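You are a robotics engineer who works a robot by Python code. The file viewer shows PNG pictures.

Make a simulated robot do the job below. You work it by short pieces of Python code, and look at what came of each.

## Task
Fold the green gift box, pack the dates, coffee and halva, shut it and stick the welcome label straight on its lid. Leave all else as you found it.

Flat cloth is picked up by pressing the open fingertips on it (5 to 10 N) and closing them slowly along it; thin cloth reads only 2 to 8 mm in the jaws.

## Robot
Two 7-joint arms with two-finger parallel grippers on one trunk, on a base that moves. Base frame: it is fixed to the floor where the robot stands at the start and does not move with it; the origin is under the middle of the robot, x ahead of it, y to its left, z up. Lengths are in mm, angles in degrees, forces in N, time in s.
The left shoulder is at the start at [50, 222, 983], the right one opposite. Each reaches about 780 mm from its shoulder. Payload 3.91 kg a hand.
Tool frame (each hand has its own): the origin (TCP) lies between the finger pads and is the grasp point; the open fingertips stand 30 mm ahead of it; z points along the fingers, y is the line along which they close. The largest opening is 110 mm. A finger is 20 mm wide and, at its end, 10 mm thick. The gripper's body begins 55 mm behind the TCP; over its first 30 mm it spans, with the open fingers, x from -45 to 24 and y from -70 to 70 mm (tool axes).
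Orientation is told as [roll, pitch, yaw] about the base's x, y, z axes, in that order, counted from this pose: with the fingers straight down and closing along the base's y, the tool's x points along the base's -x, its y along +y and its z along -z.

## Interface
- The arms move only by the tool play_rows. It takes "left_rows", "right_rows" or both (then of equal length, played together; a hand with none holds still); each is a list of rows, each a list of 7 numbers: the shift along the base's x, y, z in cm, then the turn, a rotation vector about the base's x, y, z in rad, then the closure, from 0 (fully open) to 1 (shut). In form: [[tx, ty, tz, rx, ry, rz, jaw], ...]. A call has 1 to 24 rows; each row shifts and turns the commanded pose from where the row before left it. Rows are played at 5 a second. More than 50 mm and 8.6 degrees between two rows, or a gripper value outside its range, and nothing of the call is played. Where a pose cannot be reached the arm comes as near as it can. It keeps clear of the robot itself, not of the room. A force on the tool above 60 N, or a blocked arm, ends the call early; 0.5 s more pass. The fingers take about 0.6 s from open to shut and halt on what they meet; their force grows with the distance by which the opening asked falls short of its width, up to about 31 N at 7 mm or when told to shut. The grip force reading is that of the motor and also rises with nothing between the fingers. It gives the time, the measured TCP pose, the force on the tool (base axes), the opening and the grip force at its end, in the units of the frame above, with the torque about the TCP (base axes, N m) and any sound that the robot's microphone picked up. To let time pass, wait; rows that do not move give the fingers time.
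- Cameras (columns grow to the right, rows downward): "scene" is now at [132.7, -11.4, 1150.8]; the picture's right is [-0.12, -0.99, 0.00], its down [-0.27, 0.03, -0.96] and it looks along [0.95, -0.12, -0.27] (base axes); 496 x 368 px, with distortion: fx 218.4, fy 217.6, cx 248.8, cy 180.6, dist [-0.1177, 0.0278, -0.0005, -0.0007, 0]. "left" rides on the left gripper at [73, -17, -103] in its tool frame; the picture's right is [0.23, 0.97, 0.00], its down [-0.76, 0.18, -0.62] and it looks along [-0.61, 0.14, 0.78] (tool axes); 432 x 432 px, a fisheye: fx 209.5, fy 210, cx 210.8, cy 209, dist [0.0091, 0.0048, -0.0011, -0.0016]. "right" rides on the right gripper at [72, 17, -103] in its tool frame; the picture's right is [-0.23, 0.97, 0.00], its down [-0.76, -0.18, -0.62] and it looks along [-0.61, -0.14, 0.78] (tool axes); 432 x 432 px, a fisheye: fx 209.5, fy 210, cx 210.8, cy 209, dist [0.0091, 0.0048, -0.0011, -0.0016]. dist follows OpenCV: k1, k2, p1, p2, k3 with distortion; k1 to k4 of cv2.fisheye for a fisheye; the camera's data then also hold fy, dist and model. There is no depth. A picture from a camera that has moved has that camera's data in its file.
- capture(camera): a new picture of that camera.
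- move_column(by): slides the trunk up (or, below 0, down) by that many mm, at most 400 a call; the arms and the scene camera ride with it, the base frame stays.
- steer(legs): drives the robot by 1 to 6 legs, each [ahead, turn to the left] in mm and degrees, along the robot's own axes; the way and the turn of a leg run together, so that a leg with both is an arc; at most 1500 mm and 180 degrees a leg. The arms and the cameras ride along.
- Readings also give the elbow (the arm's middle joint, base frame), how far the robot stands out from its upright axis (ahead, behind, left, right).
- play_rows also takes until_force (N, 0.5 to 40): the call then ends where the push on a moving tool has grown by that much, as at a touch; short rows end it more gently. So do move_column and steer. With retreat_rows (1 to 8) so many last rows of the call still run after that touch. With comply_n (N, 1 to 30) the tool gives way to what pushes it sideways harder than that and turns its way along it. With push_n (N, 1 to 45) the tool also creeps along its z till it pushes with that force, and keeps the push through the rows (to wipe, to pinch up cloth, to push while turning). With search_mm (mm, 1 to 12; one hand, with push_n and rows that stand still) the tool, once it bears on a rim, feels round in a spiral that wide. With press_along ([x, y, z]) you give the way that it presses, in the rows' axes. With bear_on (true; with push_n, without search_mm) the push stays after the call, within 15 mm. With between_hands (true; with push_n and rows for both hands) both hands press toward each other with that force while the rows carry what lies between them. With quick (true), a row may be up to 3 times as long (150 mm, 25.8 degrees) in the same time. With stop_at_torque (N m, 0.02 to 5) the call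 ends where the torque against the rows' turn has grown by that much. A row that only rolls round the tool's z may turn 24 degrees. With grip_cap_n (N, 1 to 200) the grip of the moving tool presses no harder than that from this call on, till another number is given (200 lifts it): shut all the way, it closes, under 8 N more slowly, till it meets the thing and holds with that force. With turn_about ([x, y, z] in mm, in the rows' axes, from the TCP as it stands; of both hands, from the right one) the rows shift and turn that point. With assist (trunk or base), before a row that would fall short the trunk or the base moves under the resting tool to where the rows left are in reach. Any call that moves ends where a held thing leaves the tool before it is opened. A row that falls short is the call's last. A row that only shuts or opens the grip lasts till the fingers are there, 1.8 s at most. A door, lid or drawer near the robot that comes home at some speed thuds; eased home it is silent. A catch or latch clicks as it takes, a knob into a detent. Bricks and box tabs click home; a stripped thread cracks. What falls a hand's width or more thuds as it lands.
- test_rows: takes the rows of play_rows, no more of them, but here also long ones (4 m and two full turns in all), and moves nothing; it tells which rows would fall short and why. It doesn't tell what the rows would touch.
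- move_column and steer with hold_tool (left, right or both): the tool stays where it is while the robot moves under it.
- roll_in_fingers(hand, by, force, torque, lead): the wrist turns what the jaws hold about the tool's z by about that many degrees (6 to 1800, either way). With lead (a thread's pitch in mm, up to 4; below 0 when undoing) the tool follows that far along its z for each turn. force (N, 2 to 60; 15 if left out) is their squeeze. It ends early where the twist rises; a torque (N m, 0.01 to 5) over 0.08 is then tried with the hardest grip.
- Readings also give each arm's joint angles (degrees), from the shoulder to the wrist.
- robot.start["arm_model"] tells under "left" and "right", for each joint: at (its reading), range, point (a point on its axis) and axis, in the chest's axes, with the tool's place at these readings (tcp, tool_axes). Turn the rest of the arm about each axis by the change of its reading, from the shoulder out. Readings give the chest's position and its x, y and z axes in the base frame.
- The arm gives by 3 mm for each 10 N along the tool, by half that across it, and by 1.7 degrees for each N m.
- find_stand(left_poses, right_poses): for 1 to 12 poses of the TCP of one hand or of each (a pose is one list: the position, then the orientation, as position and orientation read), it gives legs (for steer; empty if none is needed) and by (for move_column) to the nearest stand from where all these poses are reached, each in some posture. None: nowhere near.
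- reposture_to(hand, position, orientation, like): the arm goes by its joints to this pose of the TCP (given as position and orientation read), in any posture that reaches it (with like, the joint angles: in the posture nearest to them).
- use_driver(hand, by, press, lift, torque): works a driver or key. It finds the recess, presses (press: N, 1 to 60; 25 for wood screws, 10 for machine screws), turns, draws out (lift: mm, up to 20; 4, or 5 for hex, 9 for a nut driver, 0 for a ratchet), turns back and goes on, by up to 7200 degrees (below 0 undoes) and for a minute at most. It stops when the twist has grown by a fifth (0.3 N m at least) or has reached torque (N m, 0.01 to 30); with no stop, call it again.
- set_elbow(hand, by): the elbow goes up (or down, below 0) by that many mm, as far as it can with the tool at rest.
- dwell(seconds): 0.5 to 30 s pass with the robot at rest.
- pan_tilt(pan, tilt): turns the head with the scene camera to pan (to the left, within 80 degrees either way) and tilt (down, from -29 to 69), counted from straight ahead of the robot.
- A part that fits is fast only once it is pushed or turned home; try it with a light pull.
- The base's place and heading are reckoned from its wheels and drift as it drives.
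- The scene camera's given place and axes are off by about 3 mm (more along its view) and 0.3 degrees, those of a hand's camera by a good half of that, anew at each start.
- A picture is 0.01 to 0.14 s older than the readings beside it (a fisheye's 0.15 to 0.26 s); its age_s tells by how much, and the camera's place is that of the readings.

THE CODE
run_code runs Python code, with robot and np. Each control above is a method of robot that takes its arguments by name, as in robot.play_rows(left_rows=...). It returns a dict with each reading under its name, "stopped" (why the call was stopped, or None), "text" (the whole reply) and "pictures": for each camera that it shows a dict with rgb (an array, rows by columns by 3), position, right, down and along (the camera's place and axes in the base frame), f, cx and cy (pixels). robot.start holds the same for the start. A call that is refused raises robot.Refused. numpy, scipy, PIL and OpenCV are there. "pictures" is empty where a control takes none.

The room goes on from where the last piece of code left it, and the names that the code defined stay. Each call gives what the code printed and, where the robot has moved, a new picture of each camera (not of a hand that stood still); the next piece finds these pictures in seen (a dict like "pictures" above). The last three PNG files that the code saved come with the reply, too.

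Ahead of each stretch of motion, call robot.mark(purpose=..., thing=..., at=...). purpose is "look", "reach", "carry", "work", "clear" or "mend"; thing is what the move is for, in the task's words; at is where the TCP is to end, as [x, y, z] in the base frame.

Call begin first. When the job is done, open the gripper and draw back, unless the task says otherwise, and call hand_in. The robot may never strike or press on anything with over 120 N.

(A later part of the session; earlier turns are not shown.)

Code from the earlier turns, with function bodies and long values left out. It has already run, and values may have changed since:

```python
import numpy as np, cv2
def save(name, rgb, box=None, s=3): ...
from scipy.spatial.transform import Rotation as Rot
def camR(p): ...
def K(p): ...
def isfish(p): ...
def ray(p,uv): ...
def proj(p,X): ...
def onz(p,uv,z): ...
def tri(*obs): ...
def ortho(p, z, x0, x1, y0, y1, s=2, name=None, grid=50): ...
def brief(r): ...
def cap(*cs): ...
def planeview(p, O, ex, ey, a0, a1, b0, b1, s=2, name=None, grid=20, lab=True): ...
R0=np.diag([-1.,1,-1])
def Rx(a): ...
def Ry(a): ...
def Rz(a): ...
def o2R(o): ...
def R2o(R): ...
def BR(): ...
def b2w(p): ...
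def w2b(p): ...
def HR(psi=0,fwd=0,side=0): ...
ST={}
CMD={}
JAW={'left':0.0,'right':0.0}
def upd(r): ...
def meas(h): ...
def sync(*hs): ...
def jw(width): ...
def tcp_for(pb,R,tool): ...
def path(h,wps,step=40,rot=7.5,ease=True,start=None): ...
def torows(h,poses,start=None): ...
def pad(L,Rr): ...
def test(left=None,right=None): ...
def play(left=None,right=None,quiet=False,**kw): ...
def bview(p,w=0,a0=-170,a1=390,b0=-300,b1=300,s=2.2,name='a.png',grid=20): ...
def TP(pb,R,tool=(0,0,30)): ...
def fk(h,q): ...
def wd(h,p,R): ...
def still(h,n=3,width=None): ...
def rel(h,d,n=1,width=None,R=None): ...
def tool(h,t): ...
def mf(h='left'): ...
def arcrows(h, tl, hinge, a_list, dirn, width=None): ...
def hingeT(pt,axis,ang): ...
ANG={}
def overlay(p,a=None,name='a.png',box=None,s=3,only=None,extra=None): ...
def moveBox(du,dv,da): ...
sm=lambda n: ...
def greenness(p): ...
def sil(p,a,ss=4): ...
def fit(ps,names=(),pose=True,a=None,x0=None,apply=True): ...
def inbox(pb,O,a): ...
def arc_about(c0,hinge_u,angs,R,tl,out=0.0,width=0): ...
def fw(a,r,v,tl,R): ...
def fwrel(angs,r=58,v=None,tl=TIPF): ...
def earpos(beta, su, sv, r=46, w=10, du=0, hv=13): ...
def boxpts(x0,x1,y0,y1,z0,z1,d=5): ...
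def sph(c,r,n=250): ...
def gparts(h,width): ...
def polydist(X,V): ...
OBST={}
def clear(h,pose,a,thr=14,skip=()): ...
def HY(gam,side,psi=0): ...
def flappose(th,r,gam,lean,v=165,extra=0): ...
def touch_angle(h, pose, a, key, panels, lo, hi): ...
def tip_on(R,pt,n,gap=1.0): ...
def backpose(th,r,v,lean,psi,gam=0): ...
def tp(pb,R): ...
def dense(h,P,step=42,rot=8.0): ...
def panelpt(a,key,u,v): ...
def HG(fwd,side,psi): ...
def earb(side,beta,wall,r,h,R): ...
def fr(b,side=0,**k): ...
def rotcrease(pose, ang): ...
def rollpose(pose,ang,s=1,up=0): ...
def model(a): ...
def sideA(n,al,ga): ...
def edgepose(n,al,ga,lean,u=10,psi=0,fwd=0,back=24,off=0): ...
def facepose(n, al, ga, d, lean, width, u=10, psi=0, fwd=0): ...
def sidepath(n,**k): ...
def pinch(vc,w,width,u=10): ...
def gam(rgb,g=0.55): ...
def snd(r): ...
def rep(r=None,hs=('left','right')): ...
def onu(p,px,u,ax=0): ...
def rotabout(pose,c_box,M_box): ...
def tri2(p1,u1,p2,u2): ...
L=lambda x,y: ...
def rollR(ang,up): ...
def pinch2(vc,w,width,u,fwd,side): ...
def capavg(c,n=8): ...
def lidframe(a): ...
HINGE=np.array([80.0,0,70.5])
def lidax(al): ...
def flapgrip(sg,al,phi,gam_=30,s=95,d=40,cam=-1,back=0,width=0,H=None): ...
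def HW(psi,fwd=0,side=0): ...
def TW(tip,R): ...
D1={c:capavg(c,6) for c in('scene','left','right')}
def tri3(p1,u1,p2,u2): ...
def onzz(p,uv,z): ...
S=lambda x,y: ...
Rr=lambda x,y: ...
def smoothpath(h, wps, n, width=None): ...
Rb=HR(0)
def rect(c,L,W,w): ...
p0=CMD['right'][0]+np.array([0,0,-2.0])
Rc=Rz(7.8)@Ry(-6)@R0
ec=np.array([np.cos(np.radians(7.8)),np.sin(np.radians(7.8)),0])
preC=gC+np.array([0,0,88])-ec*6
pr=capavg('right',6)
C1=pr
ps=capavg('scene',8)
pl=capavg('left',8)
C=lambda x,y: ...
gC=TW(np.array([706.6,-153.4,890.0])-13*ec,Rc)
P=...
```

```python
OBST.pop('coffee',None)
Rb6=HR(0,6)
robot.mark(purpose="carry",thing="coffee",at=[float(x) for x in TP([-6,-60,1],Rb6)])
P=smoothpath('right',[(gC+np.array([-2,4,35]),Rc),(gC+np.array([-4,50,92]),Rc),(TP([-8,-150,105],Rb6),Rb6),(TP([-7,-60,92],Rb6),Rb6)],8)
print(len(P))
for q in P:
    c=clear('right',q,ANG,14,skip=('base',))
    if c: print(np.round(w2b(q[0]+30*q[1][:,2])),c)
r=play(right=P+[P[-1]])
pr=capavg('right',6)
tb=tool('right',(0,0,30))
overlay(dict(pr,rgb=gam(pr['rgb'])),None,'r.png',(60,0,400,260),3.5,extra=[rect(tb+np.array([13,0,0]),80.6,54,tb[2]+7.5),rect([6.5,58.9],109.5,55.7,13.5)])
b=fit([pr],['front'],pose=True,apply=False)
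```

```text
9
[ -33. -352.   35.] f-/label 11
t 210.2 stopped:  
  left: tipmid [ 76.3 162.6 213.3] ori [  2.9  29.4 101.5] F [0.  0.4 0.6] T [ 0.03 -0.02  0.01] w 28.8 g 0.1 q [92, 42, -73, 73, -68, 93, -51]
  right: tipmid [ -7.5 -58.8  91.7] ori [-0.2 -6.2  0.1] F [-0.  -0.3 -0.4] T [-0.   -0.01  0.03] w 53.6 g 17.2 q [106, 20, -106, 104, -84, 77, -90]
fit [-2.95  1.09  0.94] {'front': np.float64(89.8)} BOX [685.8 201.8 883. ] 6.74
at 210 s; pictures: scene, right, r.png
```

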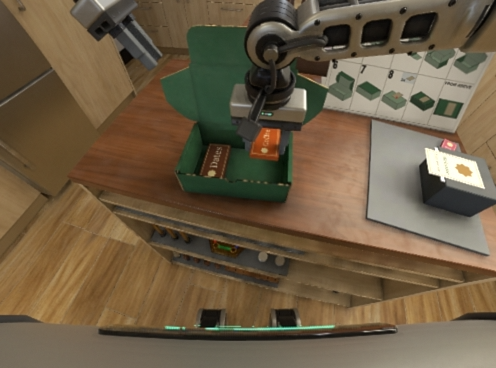

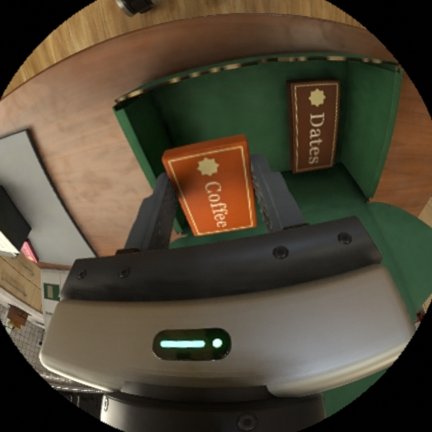

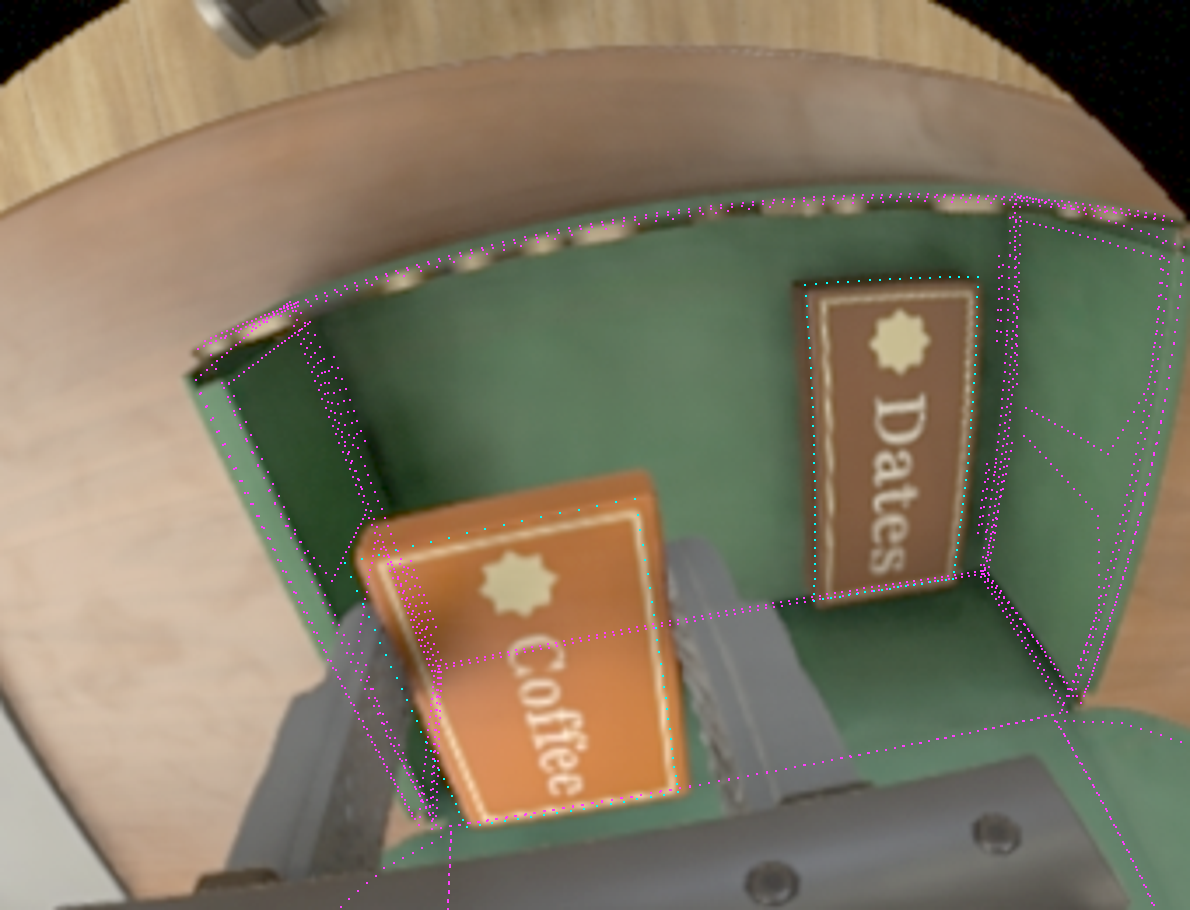

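```python
pC=TP([-6,-61,1.2],Rb6)
P=path('right',[(pC+np.array([0,0,25]),Rb6,None,2),(pC+np.array([0,0,6]),Rb6,None,1),(pC,Rb6,None,2),(pC,Rb6,None,1)],step=48)
r=play(right=P)
if not r['stopped'] and ST['right_contact_force'][2]<6:
    r=play(right=still('right',1,59))
```

```text
t 211.5 stopped:  
  left: tipmid [ 76.1 162.6 213.3] ori [  2.9  29.3 101.5] F [-0.2 -0.5 -0.2] T [-0.02  0.03  0.02] w 28.8 g 0.1 q [92, 42, -73, 73, -68, 93, -52]
  right: tipmid [ -8.5 -59.2   0.2] ori [-0.3 -6.4  0.1] F [-0.3 -1.   1.5] T [0.05 0.02 0.  ] w 53.6 g 18.6 q [96, 18, -113, 102, -95, 68, -87]
t 212.1 stopped:  {'left_mean force': [-0.08, -0.27, -0.11], 'right_mean force': [-0.23, 0.19, 2.07]}
  left: tipmid [ 76.2 162.7 213.3] ori [  2.9  29.4 101.5] F [ 0.2  1.1 -0.4] T [ 0.02 -0.02 -0.01] w 28.8 g 0.0 q [92, 42, -73, 73, -68, 93, -52]
  right: tipmid [ -8.  -61.1   0.8] ori [-0.  -6.3  0.1] F [0.2 0.6 2.1] T [0.04 0.05 0.  ] w 58.5 g 0.1 q [96, 18, -113, 102, -95, 68, -87]
at 212 s; pictures: scene, right
```

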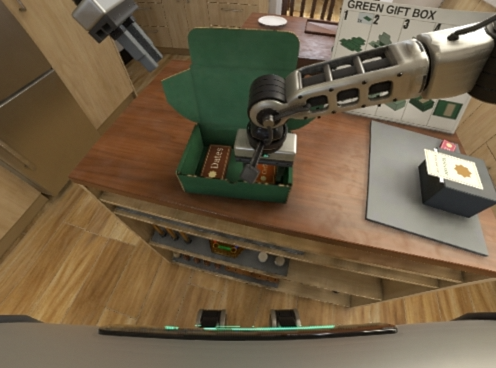

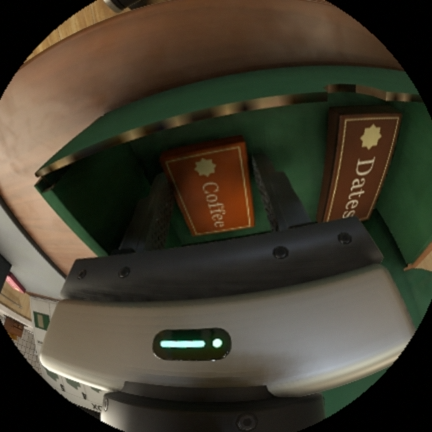

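```python
Rh_=HW(-30.6); gH=TW([875.3,-330.8,889.7],Rh_); preH=gH+np.array([0,0,95])
robot.mark(purpose="reach",thing="halva",at=[float(x) for x in gH])
P=smoothpath('right',[(TP([-7,-60,40],Rb6),Rb6),(TP([-8,-68,95],Rb6),Rb6),(TW([745,-40,1003],HW(-5,4)),HW(-5,4)),(TW([850,-270,1003],HW(-25)),HW(-25)),(preH,Rh_)],8)
print(len(P))
for q in P+[(gH,Rh_,P[-1][2])]:
    c=clear('right',q,ANG,18,skip=('base',))
    if c: print(np.round(w2b(q[0]+30*q[1][:,2])),c)
t=test(right=P+[(gH,Rh_,P[-1][2])])
if 'every row' in t['text']:
    r=play(right=P+[P[-1]])
    pr=capavg('right',6); H1=pr
    save('r.png',pr['rgb'],None,2.5)
```

```text
18
[ -7. -60.  21.] f-/earfR 4, f-/earbR 8, f-/sideR 7, f-/brR 1, f-/inR 2
[ -7. -60.  48.] f-/earfR 8, f-/earbR 10, f-/sideR 8, f-/brR 5, f-/inR 4
[ -8. -65.  86.] f-/sideR 13, f-/brR 12, f-/inR 11
[ 132. -548.    7.] f+/table 9, f-/table 9
every row is in reach
t 216.3 stopped:  
  left: tipmid [ 76.2 162.7 213.3] ori [  2.9  29.4 101.5] F [-0.6 -0.3  0. ] T [0.01 0.02 0.02] w 28.8 g 0.1 q [92, 42, -73, 72, -68, 93, -51]
  right: tipmid [ 132.4 -545.5  101.4] ori [ -0.1   0.  -36.2] F [-0.4  0.  -0.3] T [-0.01  0.01 -0.03] w 58.9 g 0.1 q [105, 62, -112, 55, -79, 87, -144]
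at 216 s; pictures: scene, right, r.png
```

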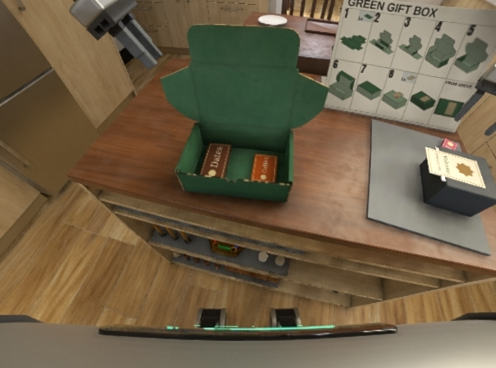

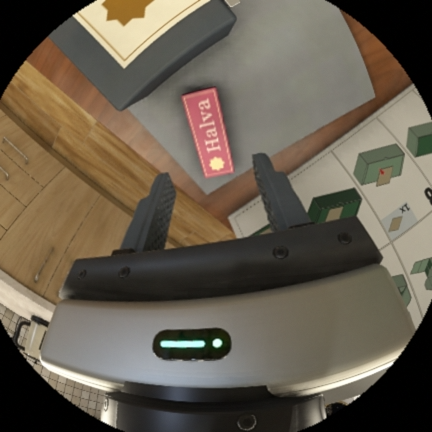

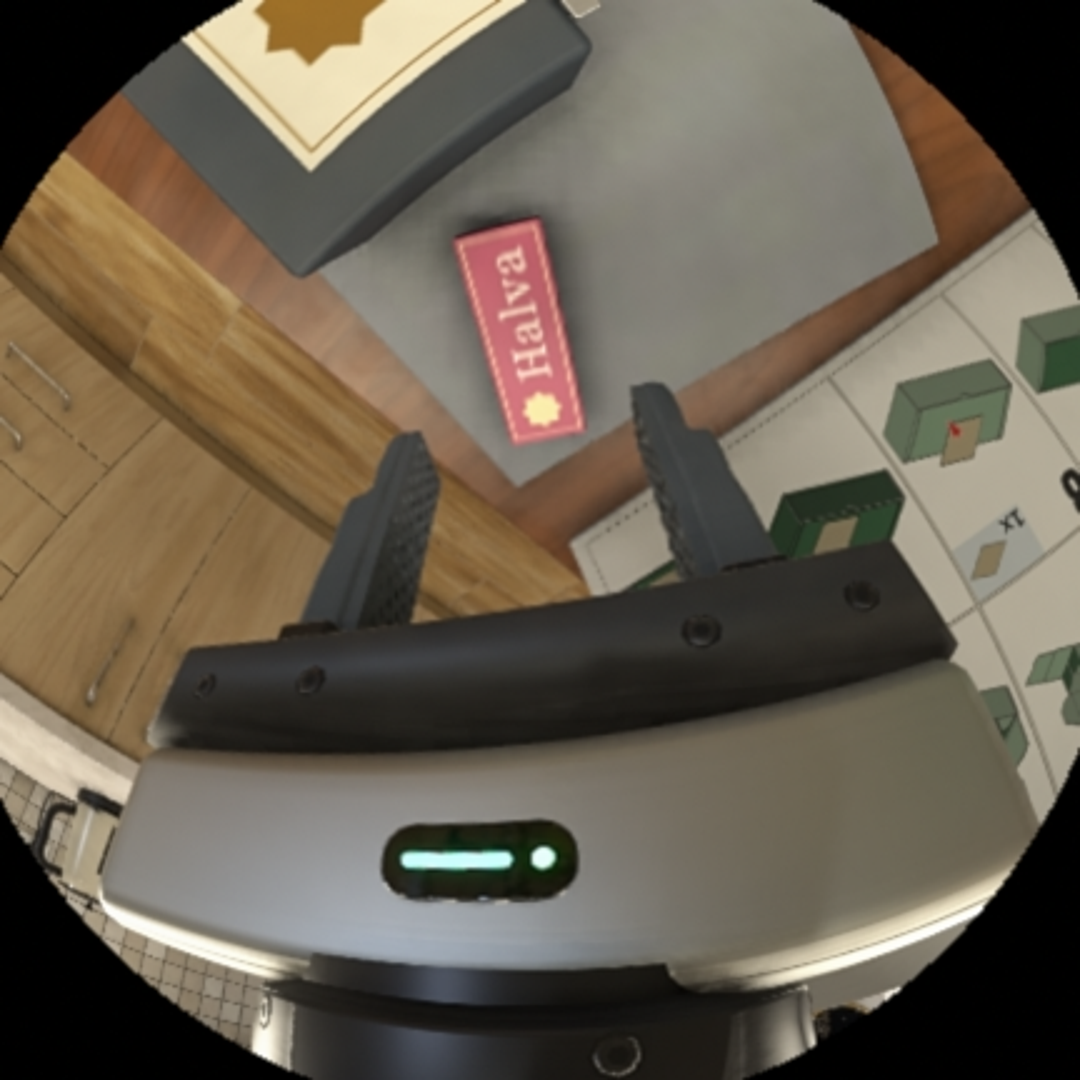

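```python
c4=np.array([onzz(H1,C(*x),898) for x in((454,239),(540,219),(585,432),(513,446))]); print(np.round(c4,1))
cH=c4.mean(0); ax=(c4[2]+c4[3]-c4[0]-c4[1])/2; yawH=np.degrees(np.arctan2(ax[1],ax[0])); print(cH,yawH,np.linalg.norm(ax),np.linalg.norm(c4[1]-c4[0]))
if np.linalg.norm(cH[:2]-[875.3,-330.8])<6:
    Rh_=HW(yawH); gH=TW([cH[0],cH[1],889.5],Rh_)
    P=path('right',[(gH+np.array([0,0,30]),Rh_,None,2),(gH+np.array([0,0,8]),Rh_,None,1),(gH,Rh_,None,1),(gH,Rh_,None,1),(gH,Rh_,33,1)],step=48)
    r=play(right=P+[P[-1]])
    print(meas('right')[0]-CMD['right'][0])
```

```text
[[ 822.1 -317.7  898. ]
 [ 840.4 -287.4  898. ]
 [ 926.8 -339.   898. ]
 [ 908.9 -369.3  898. ]]
[ 874.53818576 -328.36989938  898.        ] -30.795204806709762 100.78648827047627 35.344580768356195
t 218.2 stopped:  {'left_mean force': [-0.05, -0.42, 0.12], 'right_mean force': [-0.03, -0.07, 0.46]}
  left: tipmid [ 76.3 162.7 213.3] ori [  2.9  29.4 101.5] F [-1.  -0.4  0.3] T [-0.   -0.01 -0.01] w 28.8 g 0.0 q [92, 42, -73, 73, -68, 93, -52]
  right: tipmid [ 131.1 -544.1    5.6] ori [ -0.1  -0.1 -36.2] F [ 0.4 -0.3  0.6] T [-0.03  0.   -0.01] w 35.7 g 9.1 q [92, 60, -112, 53, -77, 74, -145]
[-0.23818576  1.36989938 -0.9       ]
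at 218 s; pictures: scene, right
```

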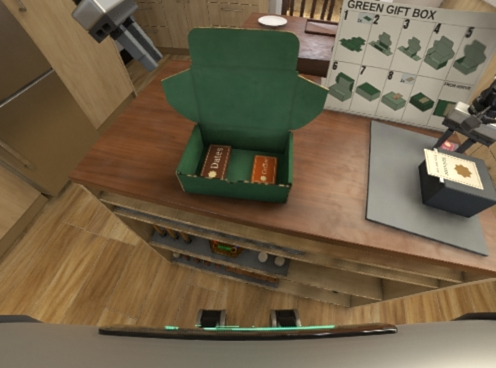

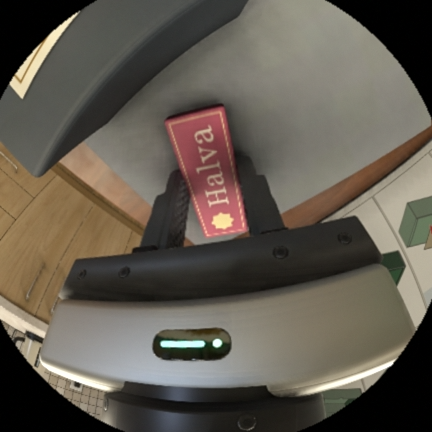

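```python
robot.mark(purpose="carry",thing="halva",at=[float(x) for x in TP([6,-1,1],Rb)])
P=smoothpath('right',[(gH+np.array([3,5,60]),Rh_),(TW([868,-270,995],HW(-27)),HW(-27)),(TW([745,-40,1005],HW(-8)),HW(-8)),(TP([5,-105,108],Rb),Rb),(TP([6,-1,90],Rb),Rb)],8)
print(len(P))
for q in P:
    c=clear('right',q,ANG,18,skip=('base',))
    if c: print(np.round(w2b(q[0]+30*q[1][:,2])),c)
r=play(right=P+[P[-1]])
pr=capavg('right',6); H2=pr
tb=tool('right',(0,0,30))
overlay(dict(pr,rgb=gam(pr['rgb'])),None,'r.png',(60,0,400,260),3.5,extra=[rect(tb,100.8,35.5,tb[2]+9),rect([6.5,59.5],109.5,55.7,13.5),rect([5,-60.5],80.6,53.6,9)])
```

```text
16
t 222.0 stopped:  
  left: tipmid [ 76.2 162.5 213.3] ori [  2.9  29.3 101.5] F [-0.4  0.5  0.2] T [-0.01 -0.01  0.  ] w 28.8 g 0.1 q [92, 42, -73, 73, -68, 93, -52]
  right: tipmid [ 5.2 -1.8 90.7] ori [-0.3 -0.2  0.1] F [-1.4  0.  -0.2] T [ 0.    0.   -0.02] w 35.7 g 9.3 q [102, 8, -104, 86, -77, 79, -97]
at 222 s; pictures: scene, right, r.png
```

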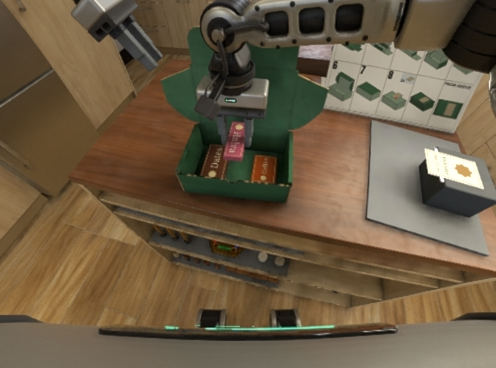

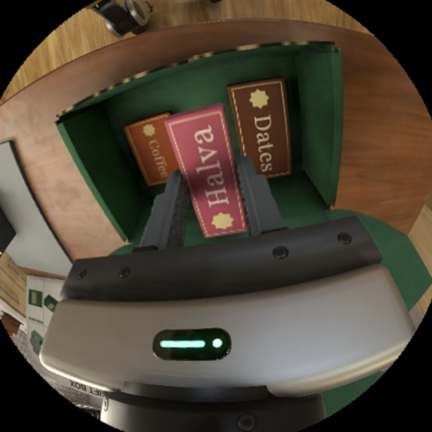

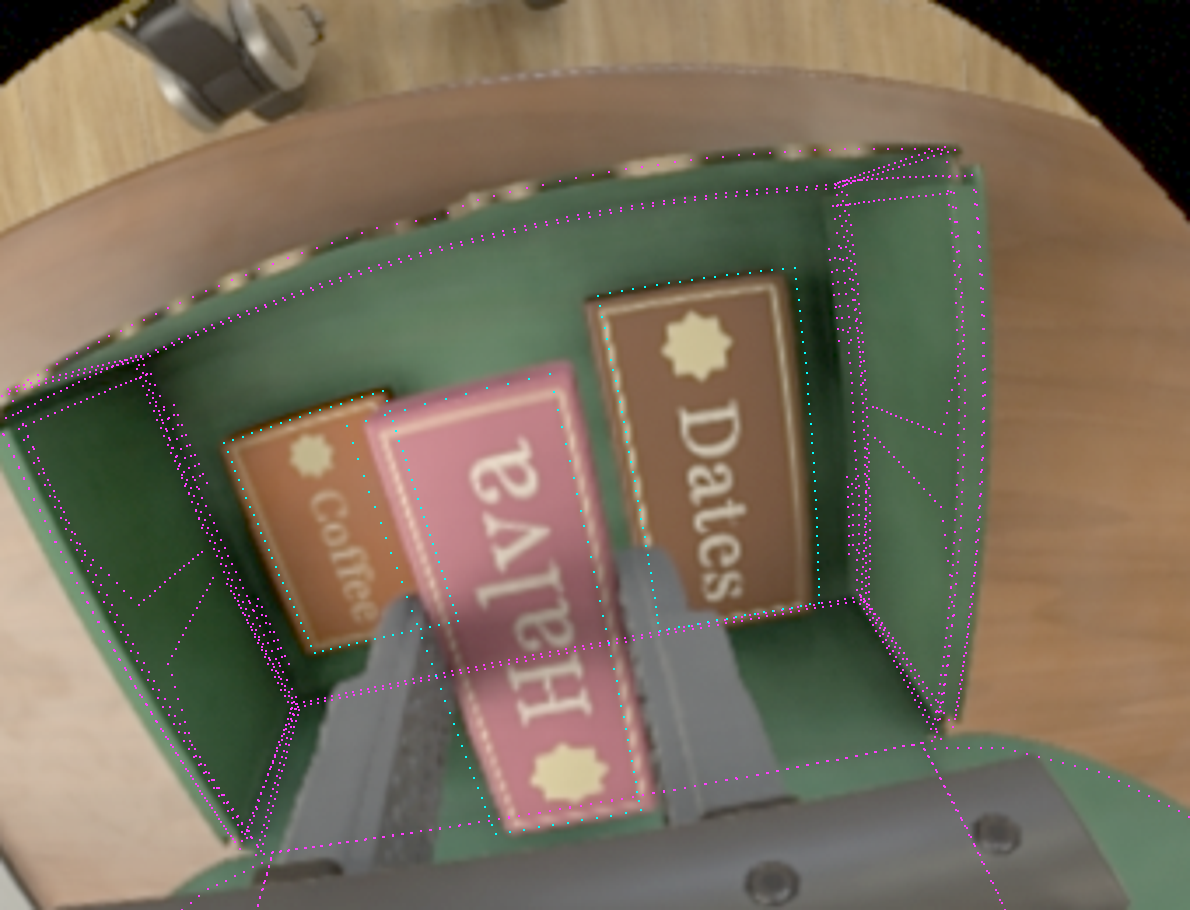

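```python
pH=TP([7,-3.5,0.8],Rb)
P=path('right',[(pH+np.array([0,0,25]),Rb,None,2),(pH+np.array([0,0,7]),Rb,None,1),(pH,Rb,None,2),(pH,Rb,None,1)],step=48)
r=play(right=P)
if not r['stopped'] and ST['right_contact_force'][2]<6:
    r=play(right=still('right',1,41))
pr=capavg('right',4); save('r.png',gam(pr['rgb']),(60,0,400,260),3)
```

```text
t 223.3 stopped:  
  left: tipmid [ 76.4 162.7 213.2] ori [  2.9  29.4 101.5] F [-0.3  0.1 -0.1] T [ 0.04 -0.02  0.  ] w 28.8 g 0.0 q [92, 42, -73, 73, -68, 93, -52]
  right: tipmid [ 5.7 -2.8 -0.3] ori [-0.3 -0.2  0.1] F [ 0.7  0.3 -0.5] T [ 0.02  0.01 -0.03] w 35.7 g 9.1 q [94, 6, -111, 84, -84, 70, -97]
t 223.9 stopped:  {'left_mean force': [0.14, 0.18, -0.1], 'right_mean force': [-0.01, -0.06, -0.24]}
  left: tipmid [ 76.3 162.7 213.2] ori [  2.9  29.4 101.5] F [-1.2  0.8  0.2] T [-0.01 -0.01  0.02] w 28.8 g 0.1 q [92, 42, -73, 73, -68, 93, -52]
  right: tipmid [ 6.2 -3.1  1.5] ori [-0.2 -0.2  0.1] F [-0.6  0.3  0.5] T [-0.   -0.03  0.03] w 41.2 g 0.1 q [94, 6, -111, 84, -84, 70, -97]
at 224 s; pictures: scene, right, r.png
```

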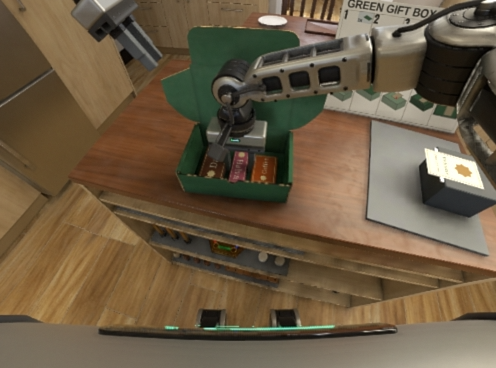

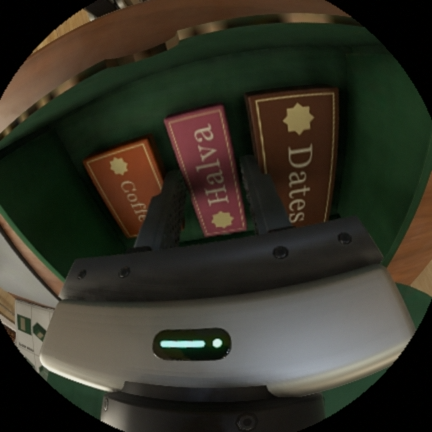

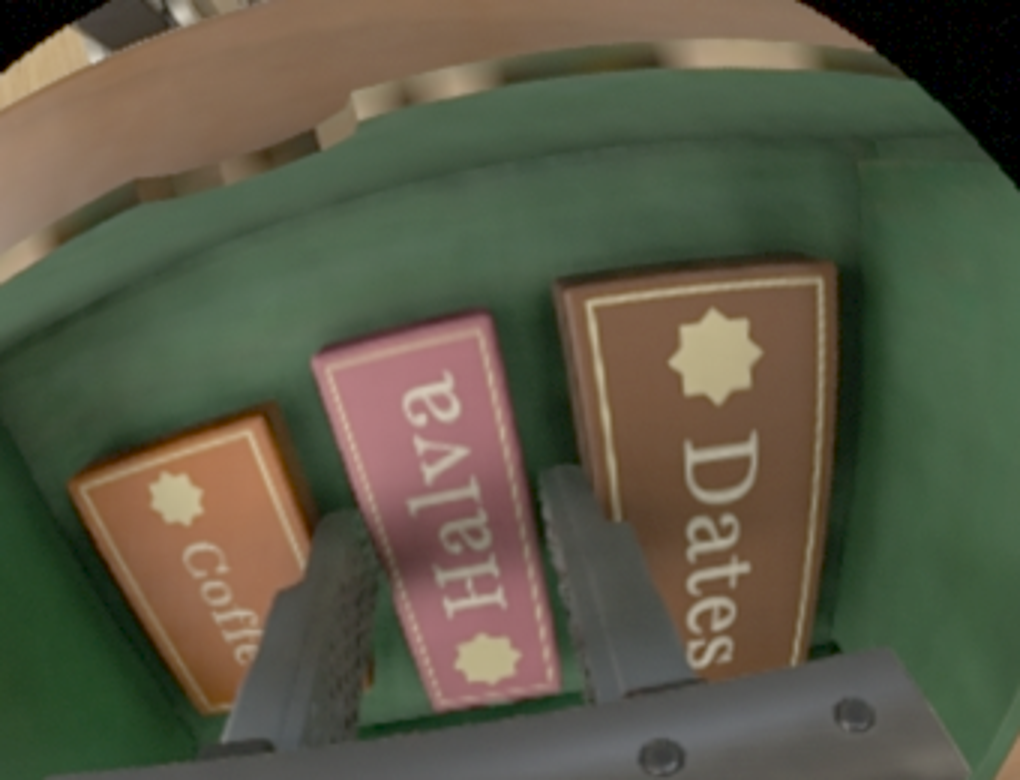

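```python
waitR=flapgrip(-1,87.5,0,30,back=55,width=41)
PR=smoothpath('right',[(TP([6,-3.5,45],Rb),Rb),(TP([0,-25,105],HR(-6)),HR(-6)),(TP([0,-150,190],HR(-45,8,12)),HR(-45,8,12)),(waitR[0],waitR[1])],8)
print(len(PR))
for q in PR:
    c=clear('right',q,ANG,18,skip=('base',))
    if c: print(np.round(w2b(q[0]+30*q[1][:,2])),c)
def lidseq(sg,g,phi0,dz=0,dx=0,alend=140,s=95,d=40):
    L=[flapgrip(sg,87.5,phi0,g,s,d)]+[flapgrip(sg,87.5,p,g,s,d) for p in(30,50,70,95)]+[flapgrip(sg,a,95,g,s,d) for a in np.linspace(87.5,alend,6)[1:]]
    return [(p+np.array([dx*.972,dx*.235,-dz]),R,j) for p,R,j in L]
for g,dz,dx in((30,55,0),(20,55,0),(30,0,60),(20,0,60),(30,55,40)):
    print(g,dz,dx)
    t=test(left=[CMD['left']+(JAW['left'],)]*6+lidseq(1,g,10,dz,dx),right=PR[2::3][:5]+[PR[-1]]+lidseq(-1,g,0,dz,dx) if len(PR[2::3][:5])==5 else None)
```

```text
15
30 55 0
left hand would fall short: row 15, 16 (row 15: joint 3, 5 at its end (1 is at the shoulder); short by 24.0 mm and 10.0 degrees; another posture of the arm reaches the last pose; with assist the robot looks for a place from which the rows are in reach)
20 55 0
left hand would fall short: row 15, 16 (row 15: joint 3, 5 at its end (1 is at the shoulder); short by 7.0 mm and 3.0 degrees; another posture of the arm reaches the last pose; with assist the robot looks for a place from which the rows are in reach)
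30 0 60
left hand would fall short: row 15, 16 (row 15: joint 5 at its end (1 is at the shoulder); short by 16.0 mm and 7.0 degrees; another posture of the arm reaches the last pose; with assist the robot looks for a place from which the rows are in reach)
20 0 60
left hand would fall short: row 16 (row 16: joint 5 at its end (1 is at the shoulder); short by 21.0 mm and 9.0 degrees; another posture of the arm reaches the last pose; with assist the robot looks for a place from which the rows are in reach)
30 55 40
left hand would fall short: row 14, 15, 16 (row 14: joint 5 at its end (1 is at the shoulder); short by 4.0 mm and 2.0 degrees; another posture of the arm reaches the last pose; with assist the robot looks for a place from which the rows are in reach)
at 224 s; pictures: scene
```

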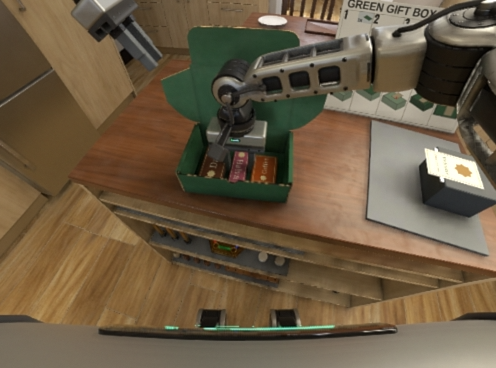

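```python
for h in('left','right'): print(h,[j['range'] for j in robot.start['arm_model'][h]['joints']] if 'joints' in robot.start['arm_model'][h] else robot.start['arm_model'][h])
save('a.png',gam(C1['rgb']),(365,150,432,300),8)
save('b.png',gam(H2['rgb']),(290,170,432,320),6)
```

```text
left {'at': [141.01, 29.46, -97.27, 78.76, -48.03, 115.16, -123.79], 'range': [[-66.0, 170.0], [-23.0, 147.0], [-147.0, 147.0], [2.0, 144.0], [-164.0, 164.0], [-115.0, 115.0], [-172.0, 172.0]], 'point': [[50.0, 157.8, 0.0], [50.0, 222.2, 0.0], [98.9, 266.2, 60.4], [221.1, 351.3, 207.4], [276.8, 295.1, 258.8], [375.5, 148.0, 342.1], [375.6, 148.0, 287.1]], 'axis': [[0.0, -1.0, 0.0], [-0.7773, 0.0, 0.6291], [-0.5478, -0.4918, -0.6768], [0.7319, 0.1101, -0.6724], [-0.5042, 0.7513, -0.4258], [0.8302, 0.5575, 0.0005], [-0.0008, 0.0003, 1.0]], 'slides': [False, False, False, False, False, False, False], 'tcp': [375.7, 147.9, 152.1], 'tool_axes': [[-1.0, -0.0016, -0.0008], [-0.0016, 1.0, -0.0003], [0.0008, -0.0003, -1.0]]}
right {'at': [147.22, 40.52, -103.03, 88.62, -45.9, 115.16, -126.76], 'range': [[-66.0, 170.0], [-23.0, 147.0], [-147.0, 147.0], [2.0, 144.0], [-164.0, 164.0], [-115.0, 115.0], [-172.0, 172.0]], 'point': [[50.0, -157.8, 0.0], [50.0, -222.2, 0.0], [86.7, -280.2, 57.1], [183.1, -400.8, 198.4], [241.0, -347.3, 250.2], [347.2, -205.4, 333.5], [347.1, -205.4, 278.5]], 'axis': [[0.0, -1.0, 0.0], [0.8408, 0.0, -0.5414], [0.4115, -0.6497, 0.6392], [-0.7399, 0.1713, 0.6505], [0.542, 0.7247, 0.4255], [-0.8011, 0.5985, 0.001], [-0.0006, 0.0009, -1.0]], 'slides': [False, False, False, False, False, False, False], 'tcp': [347.1, -205.2, 143.5], 'tool_axes': [[-1.0, 0.0002, 0.0006], [0.0002, 1.0, 0.0009], [-0.0006, 0.0009, -1.0]]}
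at 224 s; pictures: a.png, b.png
```

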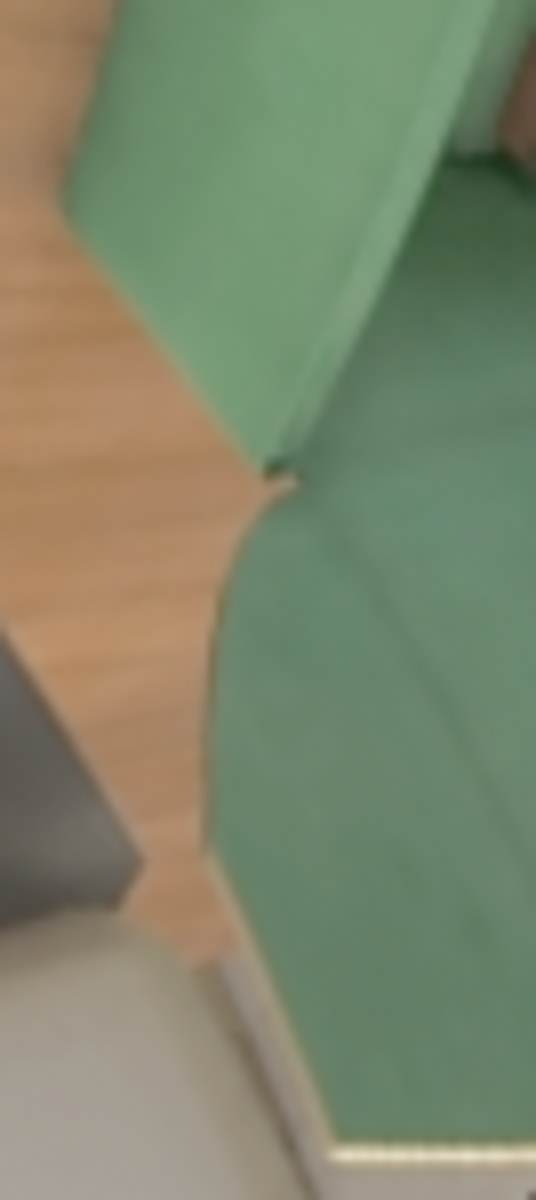

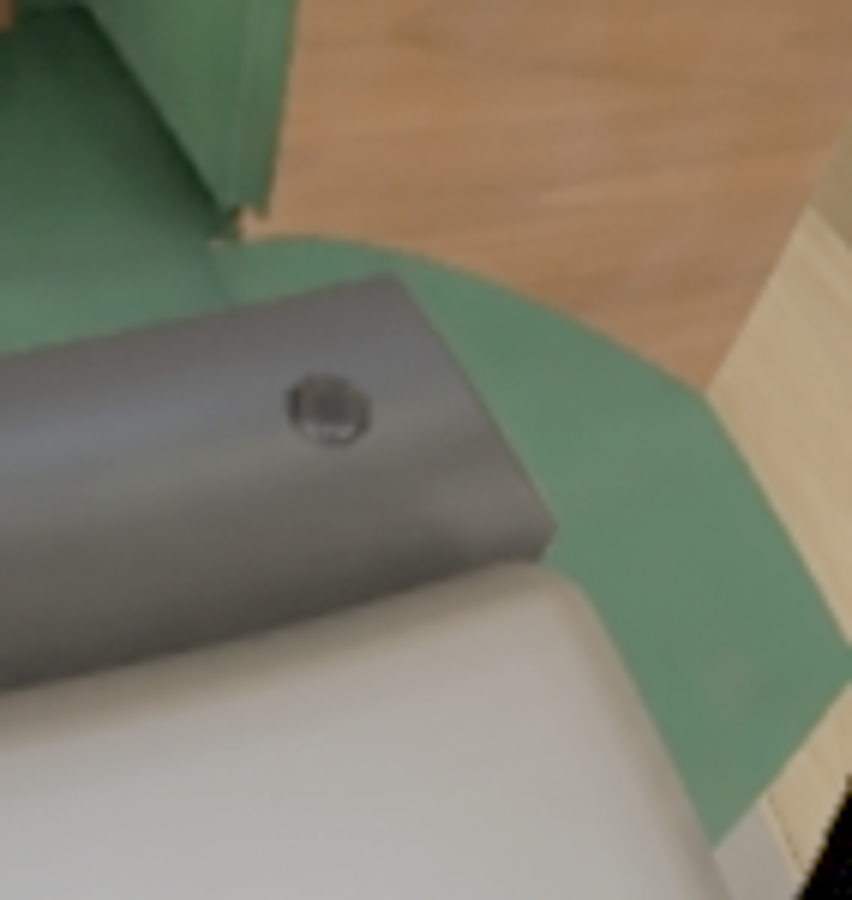

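```python
es,n_=lidax(87.5)
Cg=dict(C1,rgb=gam(C1['rgb']))
planeview(Cg,b2w(HINGE+n_*1),BR()@es,BR()[:,1],-15,140,-180,-85,s=7,name='a.png',grid=10)
Hg=dict(H2,rgb=gam(H2['rgb']))
planeview(Hg,b2w(HINGE+n_*1),BR()@es,BR()[:,1],-15,140,85,180,s=7,name='b.png',grid=10)
print(onu(C1,(365+268/8,150+470/8),72.5),onu(C1,(365+268/8,150+470/8),-113,1),onu(H2,(290+266/6,170+216/6),72.5))
```

```text
[  72.5        -109.79214883   73.17950305] [  69.77812754 -113.           75.19169177] [ 72.5        113.8814846   72.48666397]
at 224 s; pictures: a.png, b.png
```

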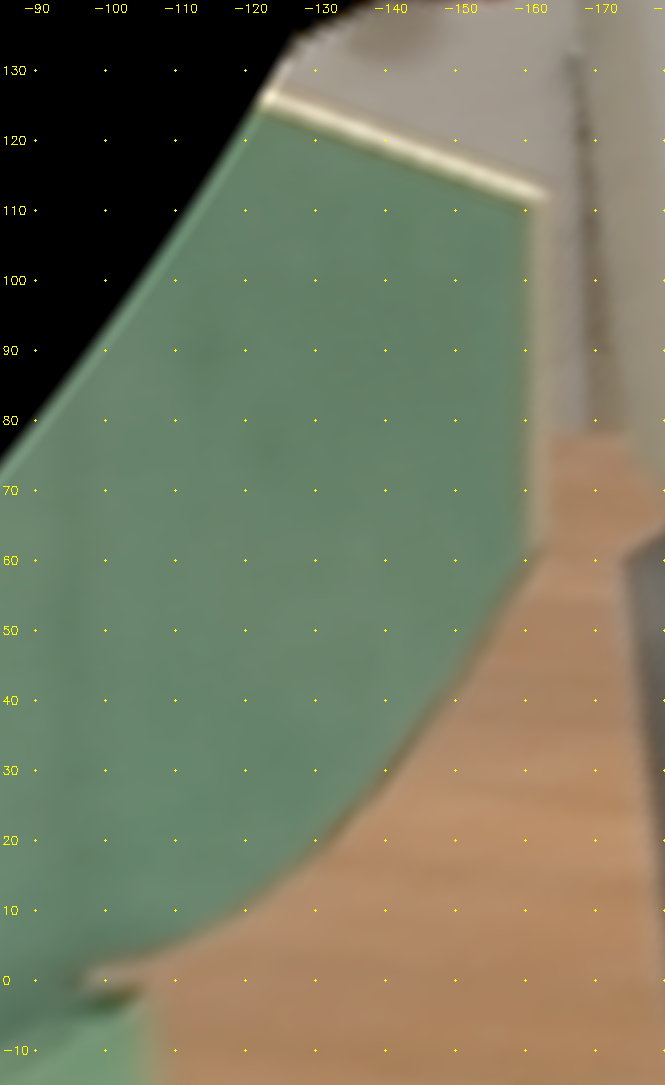

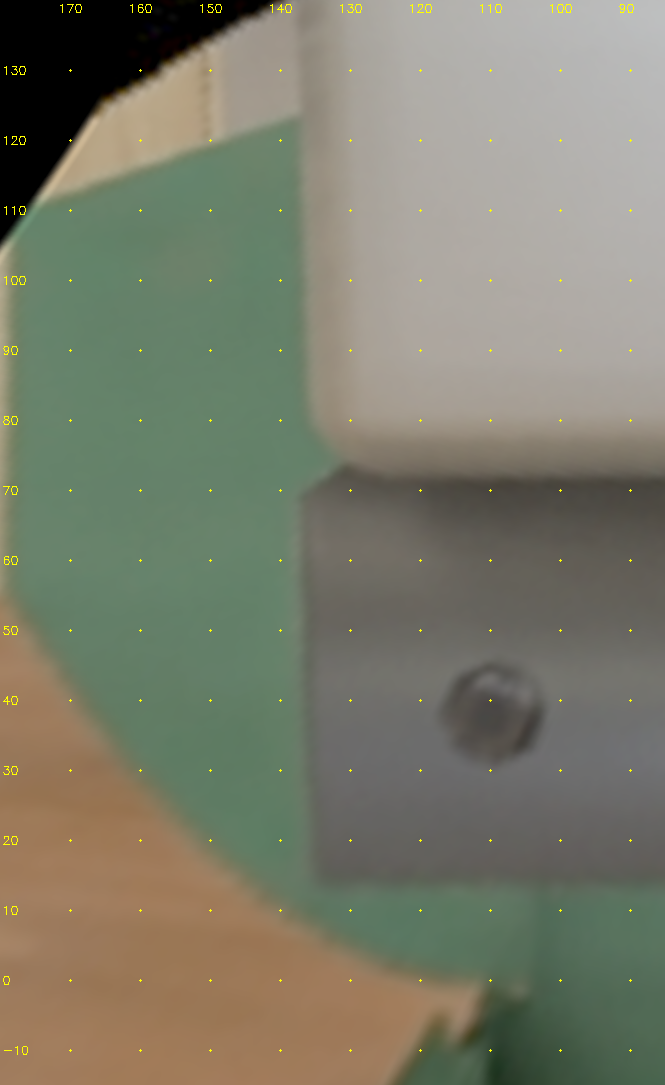

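```python
def tuckgrip(al,phi,r=32,v=-80,back=0,width=0,H=None,cam=1,L=139):
    H=HINGE if H is None else H
    es,n=lidax(al); et,nt=lidax(al+phi); z=np.array([0,1.,0]); x=cam*et; y=np.cross(z,x)
    R=BR()@np.c_[x,y,z]; tip=H+L*es+r*et+(v-back)*z
    return (TP(tip,R),R,jw(width))
hold=[CMD['left']+(JAW['left'],)]
for g,dz,ae in((12,0,130),(12,55,130),(12,55,135),(5,0,132),(5,55,135)):
    print(g,dz,ae)
    wR=flapgrip(-1,87.5,0,g,back=55,width=41)
    t=test(left=hold*6+lidseq(1,g,10,dz,0,ae),right=PR[2::3][:4]+[wR]*2+lidseq(-1,g,0,dz,0,ae))
for cam in(1,-1):
    S_=[flapgrip(-1,132,95,12,back=50),tuckgrip(132,0,back=50,cam=cam),tuckgrip(132,0,cam=cam)]+[tuckgrip(132,p,cam=cam) for p in(25,50,75,98)]+[tuckgrip(a,98,cam=cam) for a in(145,157)]
    print('cam',cam,'rot',np.degrees(Rot.from_matrix(S_[1][1]@S_[0][1].T).magnitude()))
    t=test(right=PR[2::3][:4]+[wR]+lidseq(-1,12,0,0,0,132)[2::2]+S_)
```

```text
12 0 130
every row is in reach
12 55 130
every row is in reach
12 55 135
left hand would fall short: row 16 (row 16: joint 3, 5 at its end (1 is at the shoulder); short by 6.0 mm and 3.0 degrees; another posture of the arm reaches the last pose; with assist the robot looks for a place from which the rows are in reach)
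5 0 132
every row is in reach
5 55 135
every row is in reach
cam 1 rot 116.65917787127226
right hand would fall short: row 11, 12, 13, 14, 15, 16, 17, 18 (row 11: joint 4 at its end (1 is at the shoulder); short by 82.0 mm and 111.0 degrees; another posture of the arm reaches the last pose; with assist the robot looks for a place from which the rows are in reach)
cam -1 rot 124.71106758746552
right hand would fall short: row 11 (row 11: joint 4 at its end (1 is at the shoulder); short by 78.0 mm and 114.0 degrees; another posture of the arm reaches the last pose; with assist the robot looks for a place from which the rows are in reach)
at 224 s; pictures: scene
```

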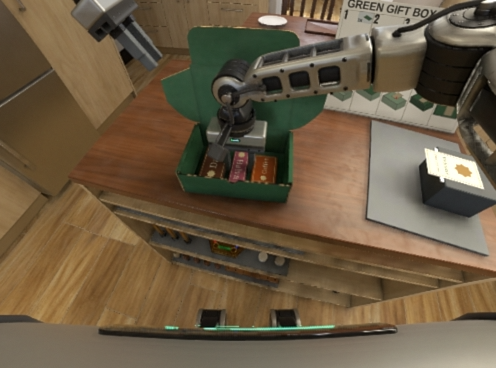

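```python
from scipy.spatial.transform import Slerp
def tuckgrip(sg,al,phi,r=32,v=80,back=0,width=0,H=None,cam=-1,L=139):
    H=HINGE if H is None else H
    es,n=lidax(al); et,nt=lidax(al+phi); z=np.array([0,-sg*1.,0]); x=cam*et; y=np.cross(z,x)
    R=BR()@np.c_[x,y,z]; tip=H+L*es+r*et+np.array([0,sg*v,0])-back*z
    return (TP(tip,R),R,jw(width))
def slerpR(R1,R2,t): return Rot.from_rotvec(Rot.from_matrix(R2@R1.T).as_rotvec()*t).as_matrix()@R1
g=8
for h,sg in(('left',1),('right',-1)):
  for cam in(-1,1):
    a0=flapgrip(sg,131,95,g,back=30); a0=(a0[0]+BR()@np.array([0,sg*15,0]),a0[1],a0[2]); a1=tuckgrip(sg,131,0,back=50,cam=cam)
    via=[]
    for t_,tipb in((0.25,[-25,sg*160,140]),(0.5,[-20,sg*175,165]),(0.75,[-28,sg*160,190])):
        R=slerpR(a0[1],a1[1],t_); via.append((TP(tipb,R),R,1))
    S_=[a0]+via+[a1,tuckgrip(sg,131,0,cam=cam)]+[tuckgrip(sg,131,p,cam=cam) for p in(25,50,75,98)]+[tuckgrip(sg,a,98,cam=cam) for a in(145,157)]
    print(h,'cam',cam,[round(wd(h,q[0],q[1])) for q in S_])
    pre=(PR[2::3][:4]+[wR] if h=='right' else [])+lidseq(sg,g,5,0,0,131)[::2]+[flapgrip(sg,131,95,g)]
    t=test(**{h:pre+S_})
```

```text
left cam -1 [206, 276, 366, 416, 435, 414, 409, 411, 418, 428, 426, 432]
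left hand would fall short: row 7, 8 (row 7: joint 4 at its end (1 is at the shoulder); short by 17.0 mm and 0.0 degrees; another posture of the arm reaches the last pose; with assist the robot looks for a place from which the rows are in reach)
left cam 1 [206, 221, 299, 370, 435, 414, 409, 411, 418, 428, 426, 432]
left hand would fall short: row 7, 8, 9, 10, 11 (row 7: joint 4 at its end (1 is at the shoulder); short by 17.0 mm and 0.0 degrees; another posture of the arm reaches the last pose; with assist the robot looks for a place from which the rows are in reach)
right cam -1 [233, 213, 264, 304, 331, 327, 323, 325, 333, 345, 345, 354]
right hand would fall short: row 13, 14 (row 13: joint 4 at its end (1 is at the shoulder); short by 44.0 mm and 22.0 degrees; another posture of the arm reaches the last pose; with assist the robot looks for a place from which the rows are in reach)
right cam 1 [233, 161, 190, 255, 331, 327, 323, 325, 333, 345, 345, 354]
right hand would fall short: row 13, 14, 15, 16, 17, 18, 19, 20, 21, 22, 23 (row 13: joint 4 at its end (1 is at the shoulder); short by 51.0 mm and 25.0 degrees; another posture of the arm reaches the last pose; with assist the robot looks for a place from which the rows are in reach)
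at 224 s; pictures: scene
```

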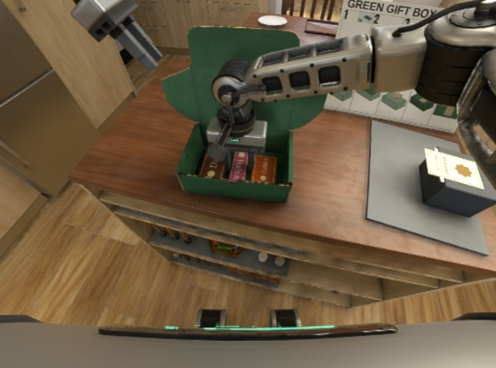

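```python
def shiftP(L,dx): return [(p+dx*np.array([.972,.235,0]),R,j) for p,R,j in L]
h,sg,cam='left',1,-1
for g,ae,dx in((8,134,50),(8,134,65),(12,134,55)):
    a0=flapgrip(sg,ae,95,g,back=30); a0=(a0[0]+BR()@np.array([0,sg*3,0]),a0[1],a0[2]); a1=tuckgrip(sg,ae,0,back=45,cam=cam)
    via=[]
    for t_,tipb in((0.25,[-35,sg*150,140]),(0.5,[-30,sg*165,160]),(0.75,[-35,sg*150,182])):
        R=slerpR(a0[1],a1[1],t_); via.append((TP(tipb,R),R,1))
    S_=[a0]+via+[a1,tuckgrip(sg,ae,0,cam=cam)]+[tuckgrip(sg,ae,p,cam=cam) for p in(25,50,75,98)]+[tuckgrip(sg,a,98,cam=cam) for a in(145,157)]
    pre=lidseq(sg,g,5,0,0,ae)[::2]+[flapgrip(sg,ae,95,g)]
    Lq=shiftP(pre+S_,dx)
    print(g,ae,dx,[round(wd(h,q[0],q[1])) for q in Lq])
    t=test(left=Lq)
    wR=flapgrip(-1,87.5,0,g,back=55,width=41)
    t=test(right=PR[2::3][:4]+shiftP([wR]+lidseq(-1,g,0,0,0,ae)+[flapgrip(-1,ae,95,g,back=30)],dx))
```

```text
8 134 50 [547, 499, 485, 384, 300, 273, 246, 305, 393, 448, 474, 456, 452, 454, 462, 472, 470, 475]
every row is in reach
every row is in reach
8 134 65 [562, 514, 499, 398, 314, 287, 261, 319, 407, 462, 488, 470, 466, 468, 476, 486, 483, 488]
every row is in reach
every row is in reach
12 134 55 [551, 492, 475, 374, 294, 272, 244, 299, 390, 449, 479, 461, 457, 459, 466, 477, 474, 479]
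every row is in reach
every row is in reach
at 224 s; pictures: scene
```

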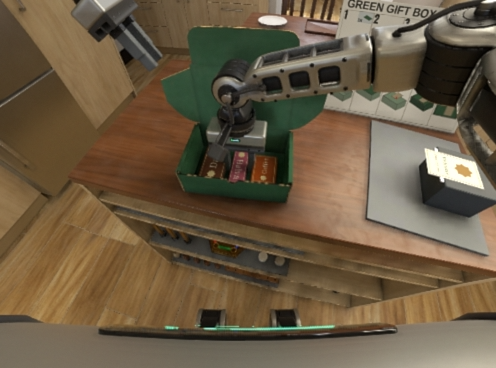

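```python
G=12
waitR=flapgrip(-1,87.5,0,G,back=50,width=41)
PR=smoothpath('right',[(TP([6,-3.5,45],Rb),Rb),(TP([0,-25,105],HR(-6)),HR(-6)),(TP([5,-135,195],HR(-45,6,6)),HR(-45,6,6)),(TP([50,-155,216],HR(-75,2,10)),HR(-75,2,10)),(waitR[0],waitR[1])],8)
print(len(PR))
for q in PR:
    c=clear('right',q,ANG,18,skip=('base',))
    if c: print(np.round(w2b(q[0]+30*q[1][:,2])),c)
for sg,h,n in((1,'left','L'),(-1,'right','R')):
    for al,phi in((87.5,5),(80,30),(78,60),(80,95),(110,95),(134,95)):
        a={**ANG,'flapL':phi,'flapR':phi,'lid':al-83.2}
        print(h,al,phi,clear(h,flapgrip(sg,al,phi,G,width=2.3),a,20,skip=('flap'+n,)))
```

```text
15
Traceback (most recent call last):
  File "code141", line 7, in <module>
    c=clear('right',q,ANG,18,skip=('base',))
  File "code42", line 32, in clear
    p,R,j=pose; M,_=model(a); M={k:v for k,v in M.items() if not k.startswith('slot')}; M.update({k:w2b(v) for k,v in OBST.items()}); out=[]
                    ~~~~~^^^
  File "code70", line 11, in model
    M,T=_model0(a)
        ~~~~~~~^^^
  File "code22", line 7, in model
    g=G; D,W,H=g['D'],g['W'],g['H']; z=-1; P={}
               ~^^^^^
TypeError: 'int' object is not subscriptable
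at 224 s; pictures: none, as the robot has not moved
```

```python
G=dict(D=71.5,W=111.5,H=72,ec=108.5,ee=176.5,ow=186,br=193,iw=263.5,lid=282.5,lw=102,fl=166,tk=351,tw=98)
GA=12
for q in PR:
    c=clear('right',q,ANG,18,skip=('base',))
    if c: print(np.round(w2b(q[0]+30*q[1][:,2])),c)
for sg,h,n in((1,'left','L'),(-1,'right','R')):
    for al,phi in((87.5,5),(80,30),(78,60),(80,95),(110,95),(134,95)):
        a={**ANG,'flapL':phi,'flapR':phi,'lid':al-83.2}
        print(h,al,phi,clear(h,flapgrip(sg,al,phi,GA,width=2.3),a,20,skip=('flap'+n,)))
t=test(right=PR)
```

```text
left 87.5 5 
left 80 30 
left 78 60 
left 80 95 
left 110 95 
left 134 95 
right 87.5 5 
right 80 30 
right 78 60 
right 80 95 
right 110 95 
right 134 95 
every row is in reach
at 224 s; pictures: scene
```

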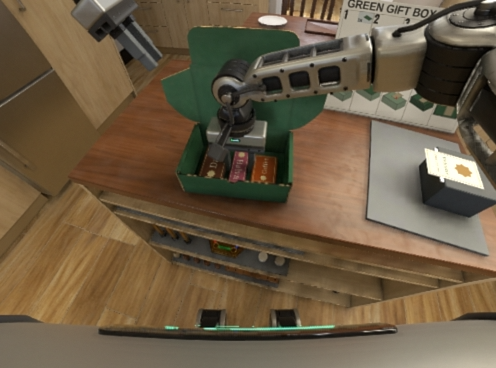

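```python
robot.mark(purpose="reach",thing="lid flaps of the gift box",at=[float(x) for x in flapgrip(-1,87.5,0,GA)[0]])
r=play(right=PR)
E0={c:capavg(c,6) for c in('scene','left','right')}
print(CMD['right'][0]-meas('right')[0],CMD['left'][0]-meas('left')[0])
r=robot.steer(legs=[[-50,0]],hold_tool='both'); upd(r); rep(r); print(r['robot x, y, heading'], r['stopped'])
print(CMD['right'][0]-meas('right')[0],CMD['left'][0]-meas('left')[0])
sync()
E1={c:capavg(c,6) for c in('scene','left','right')}
overlay(dict(E1['scene'],rgb=gam(E1['scene']['rgb'])),None,'s.png',(130,0,350,200),5)
overlay(dict(E1['left'],rgb=gam(E1['left']['rgb'])),None,'l.png',(130,0,360,240),4)
overlay(dict(E1['right'],rgb=gam(E1['right']['rgb'])),None,'r.png',(70,0,300,240),4)
```

```text
t 227.3 stopped:  
  left: tipmid [ 76.4 162.8 213.1] ori [  2.9  29.3 101.5] F [ 0.4  1.2 -0.6] T [0.   0.01 0.02] w 28.8 g 0.1 q [92, 42, -73, 73, -68, 93, -51]
  right: tipmid [  84.5 -152.3  212.7] ori [ -3.   11.9 -90.2] F [ 0.3 -0.2  0.5] T [-0.03 -0.01 -0.01] w 41.2 g 0.1 q [116, 35, -106, 82, -60, 85, -37]
[1.5237614  0.00308022 1.58691073] [-0.3  0.7  1.3]
t 229.2 stopped:  
  left: tipmid [ 75.9 162.3 213.5] ori [  2.9  29.4 101.5] F [ 0.3 -0.4 -0.6] T [-0.01 -0.02 -0.01] w 28.8 g 0.1 q [94, 31, -74, 52, -71, 96, -61]
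  right: tipmid [  84.2 -152.8  214.2] ori [ -2.7  11.9 -90.1] F [ 0.   0.  -0.8] T [-0.02  0.02  0.  ] w 41.2 g 0.0 q [112, 27, -105, 65, -60, 88, -46]
[228.9, 65.1, 13.4] None
[1.9237614  0.50308022 0.08691073] [0.1 1.2 0.9]
at 229 s; pictures: scene, right, s.png, l.png, r.png
```

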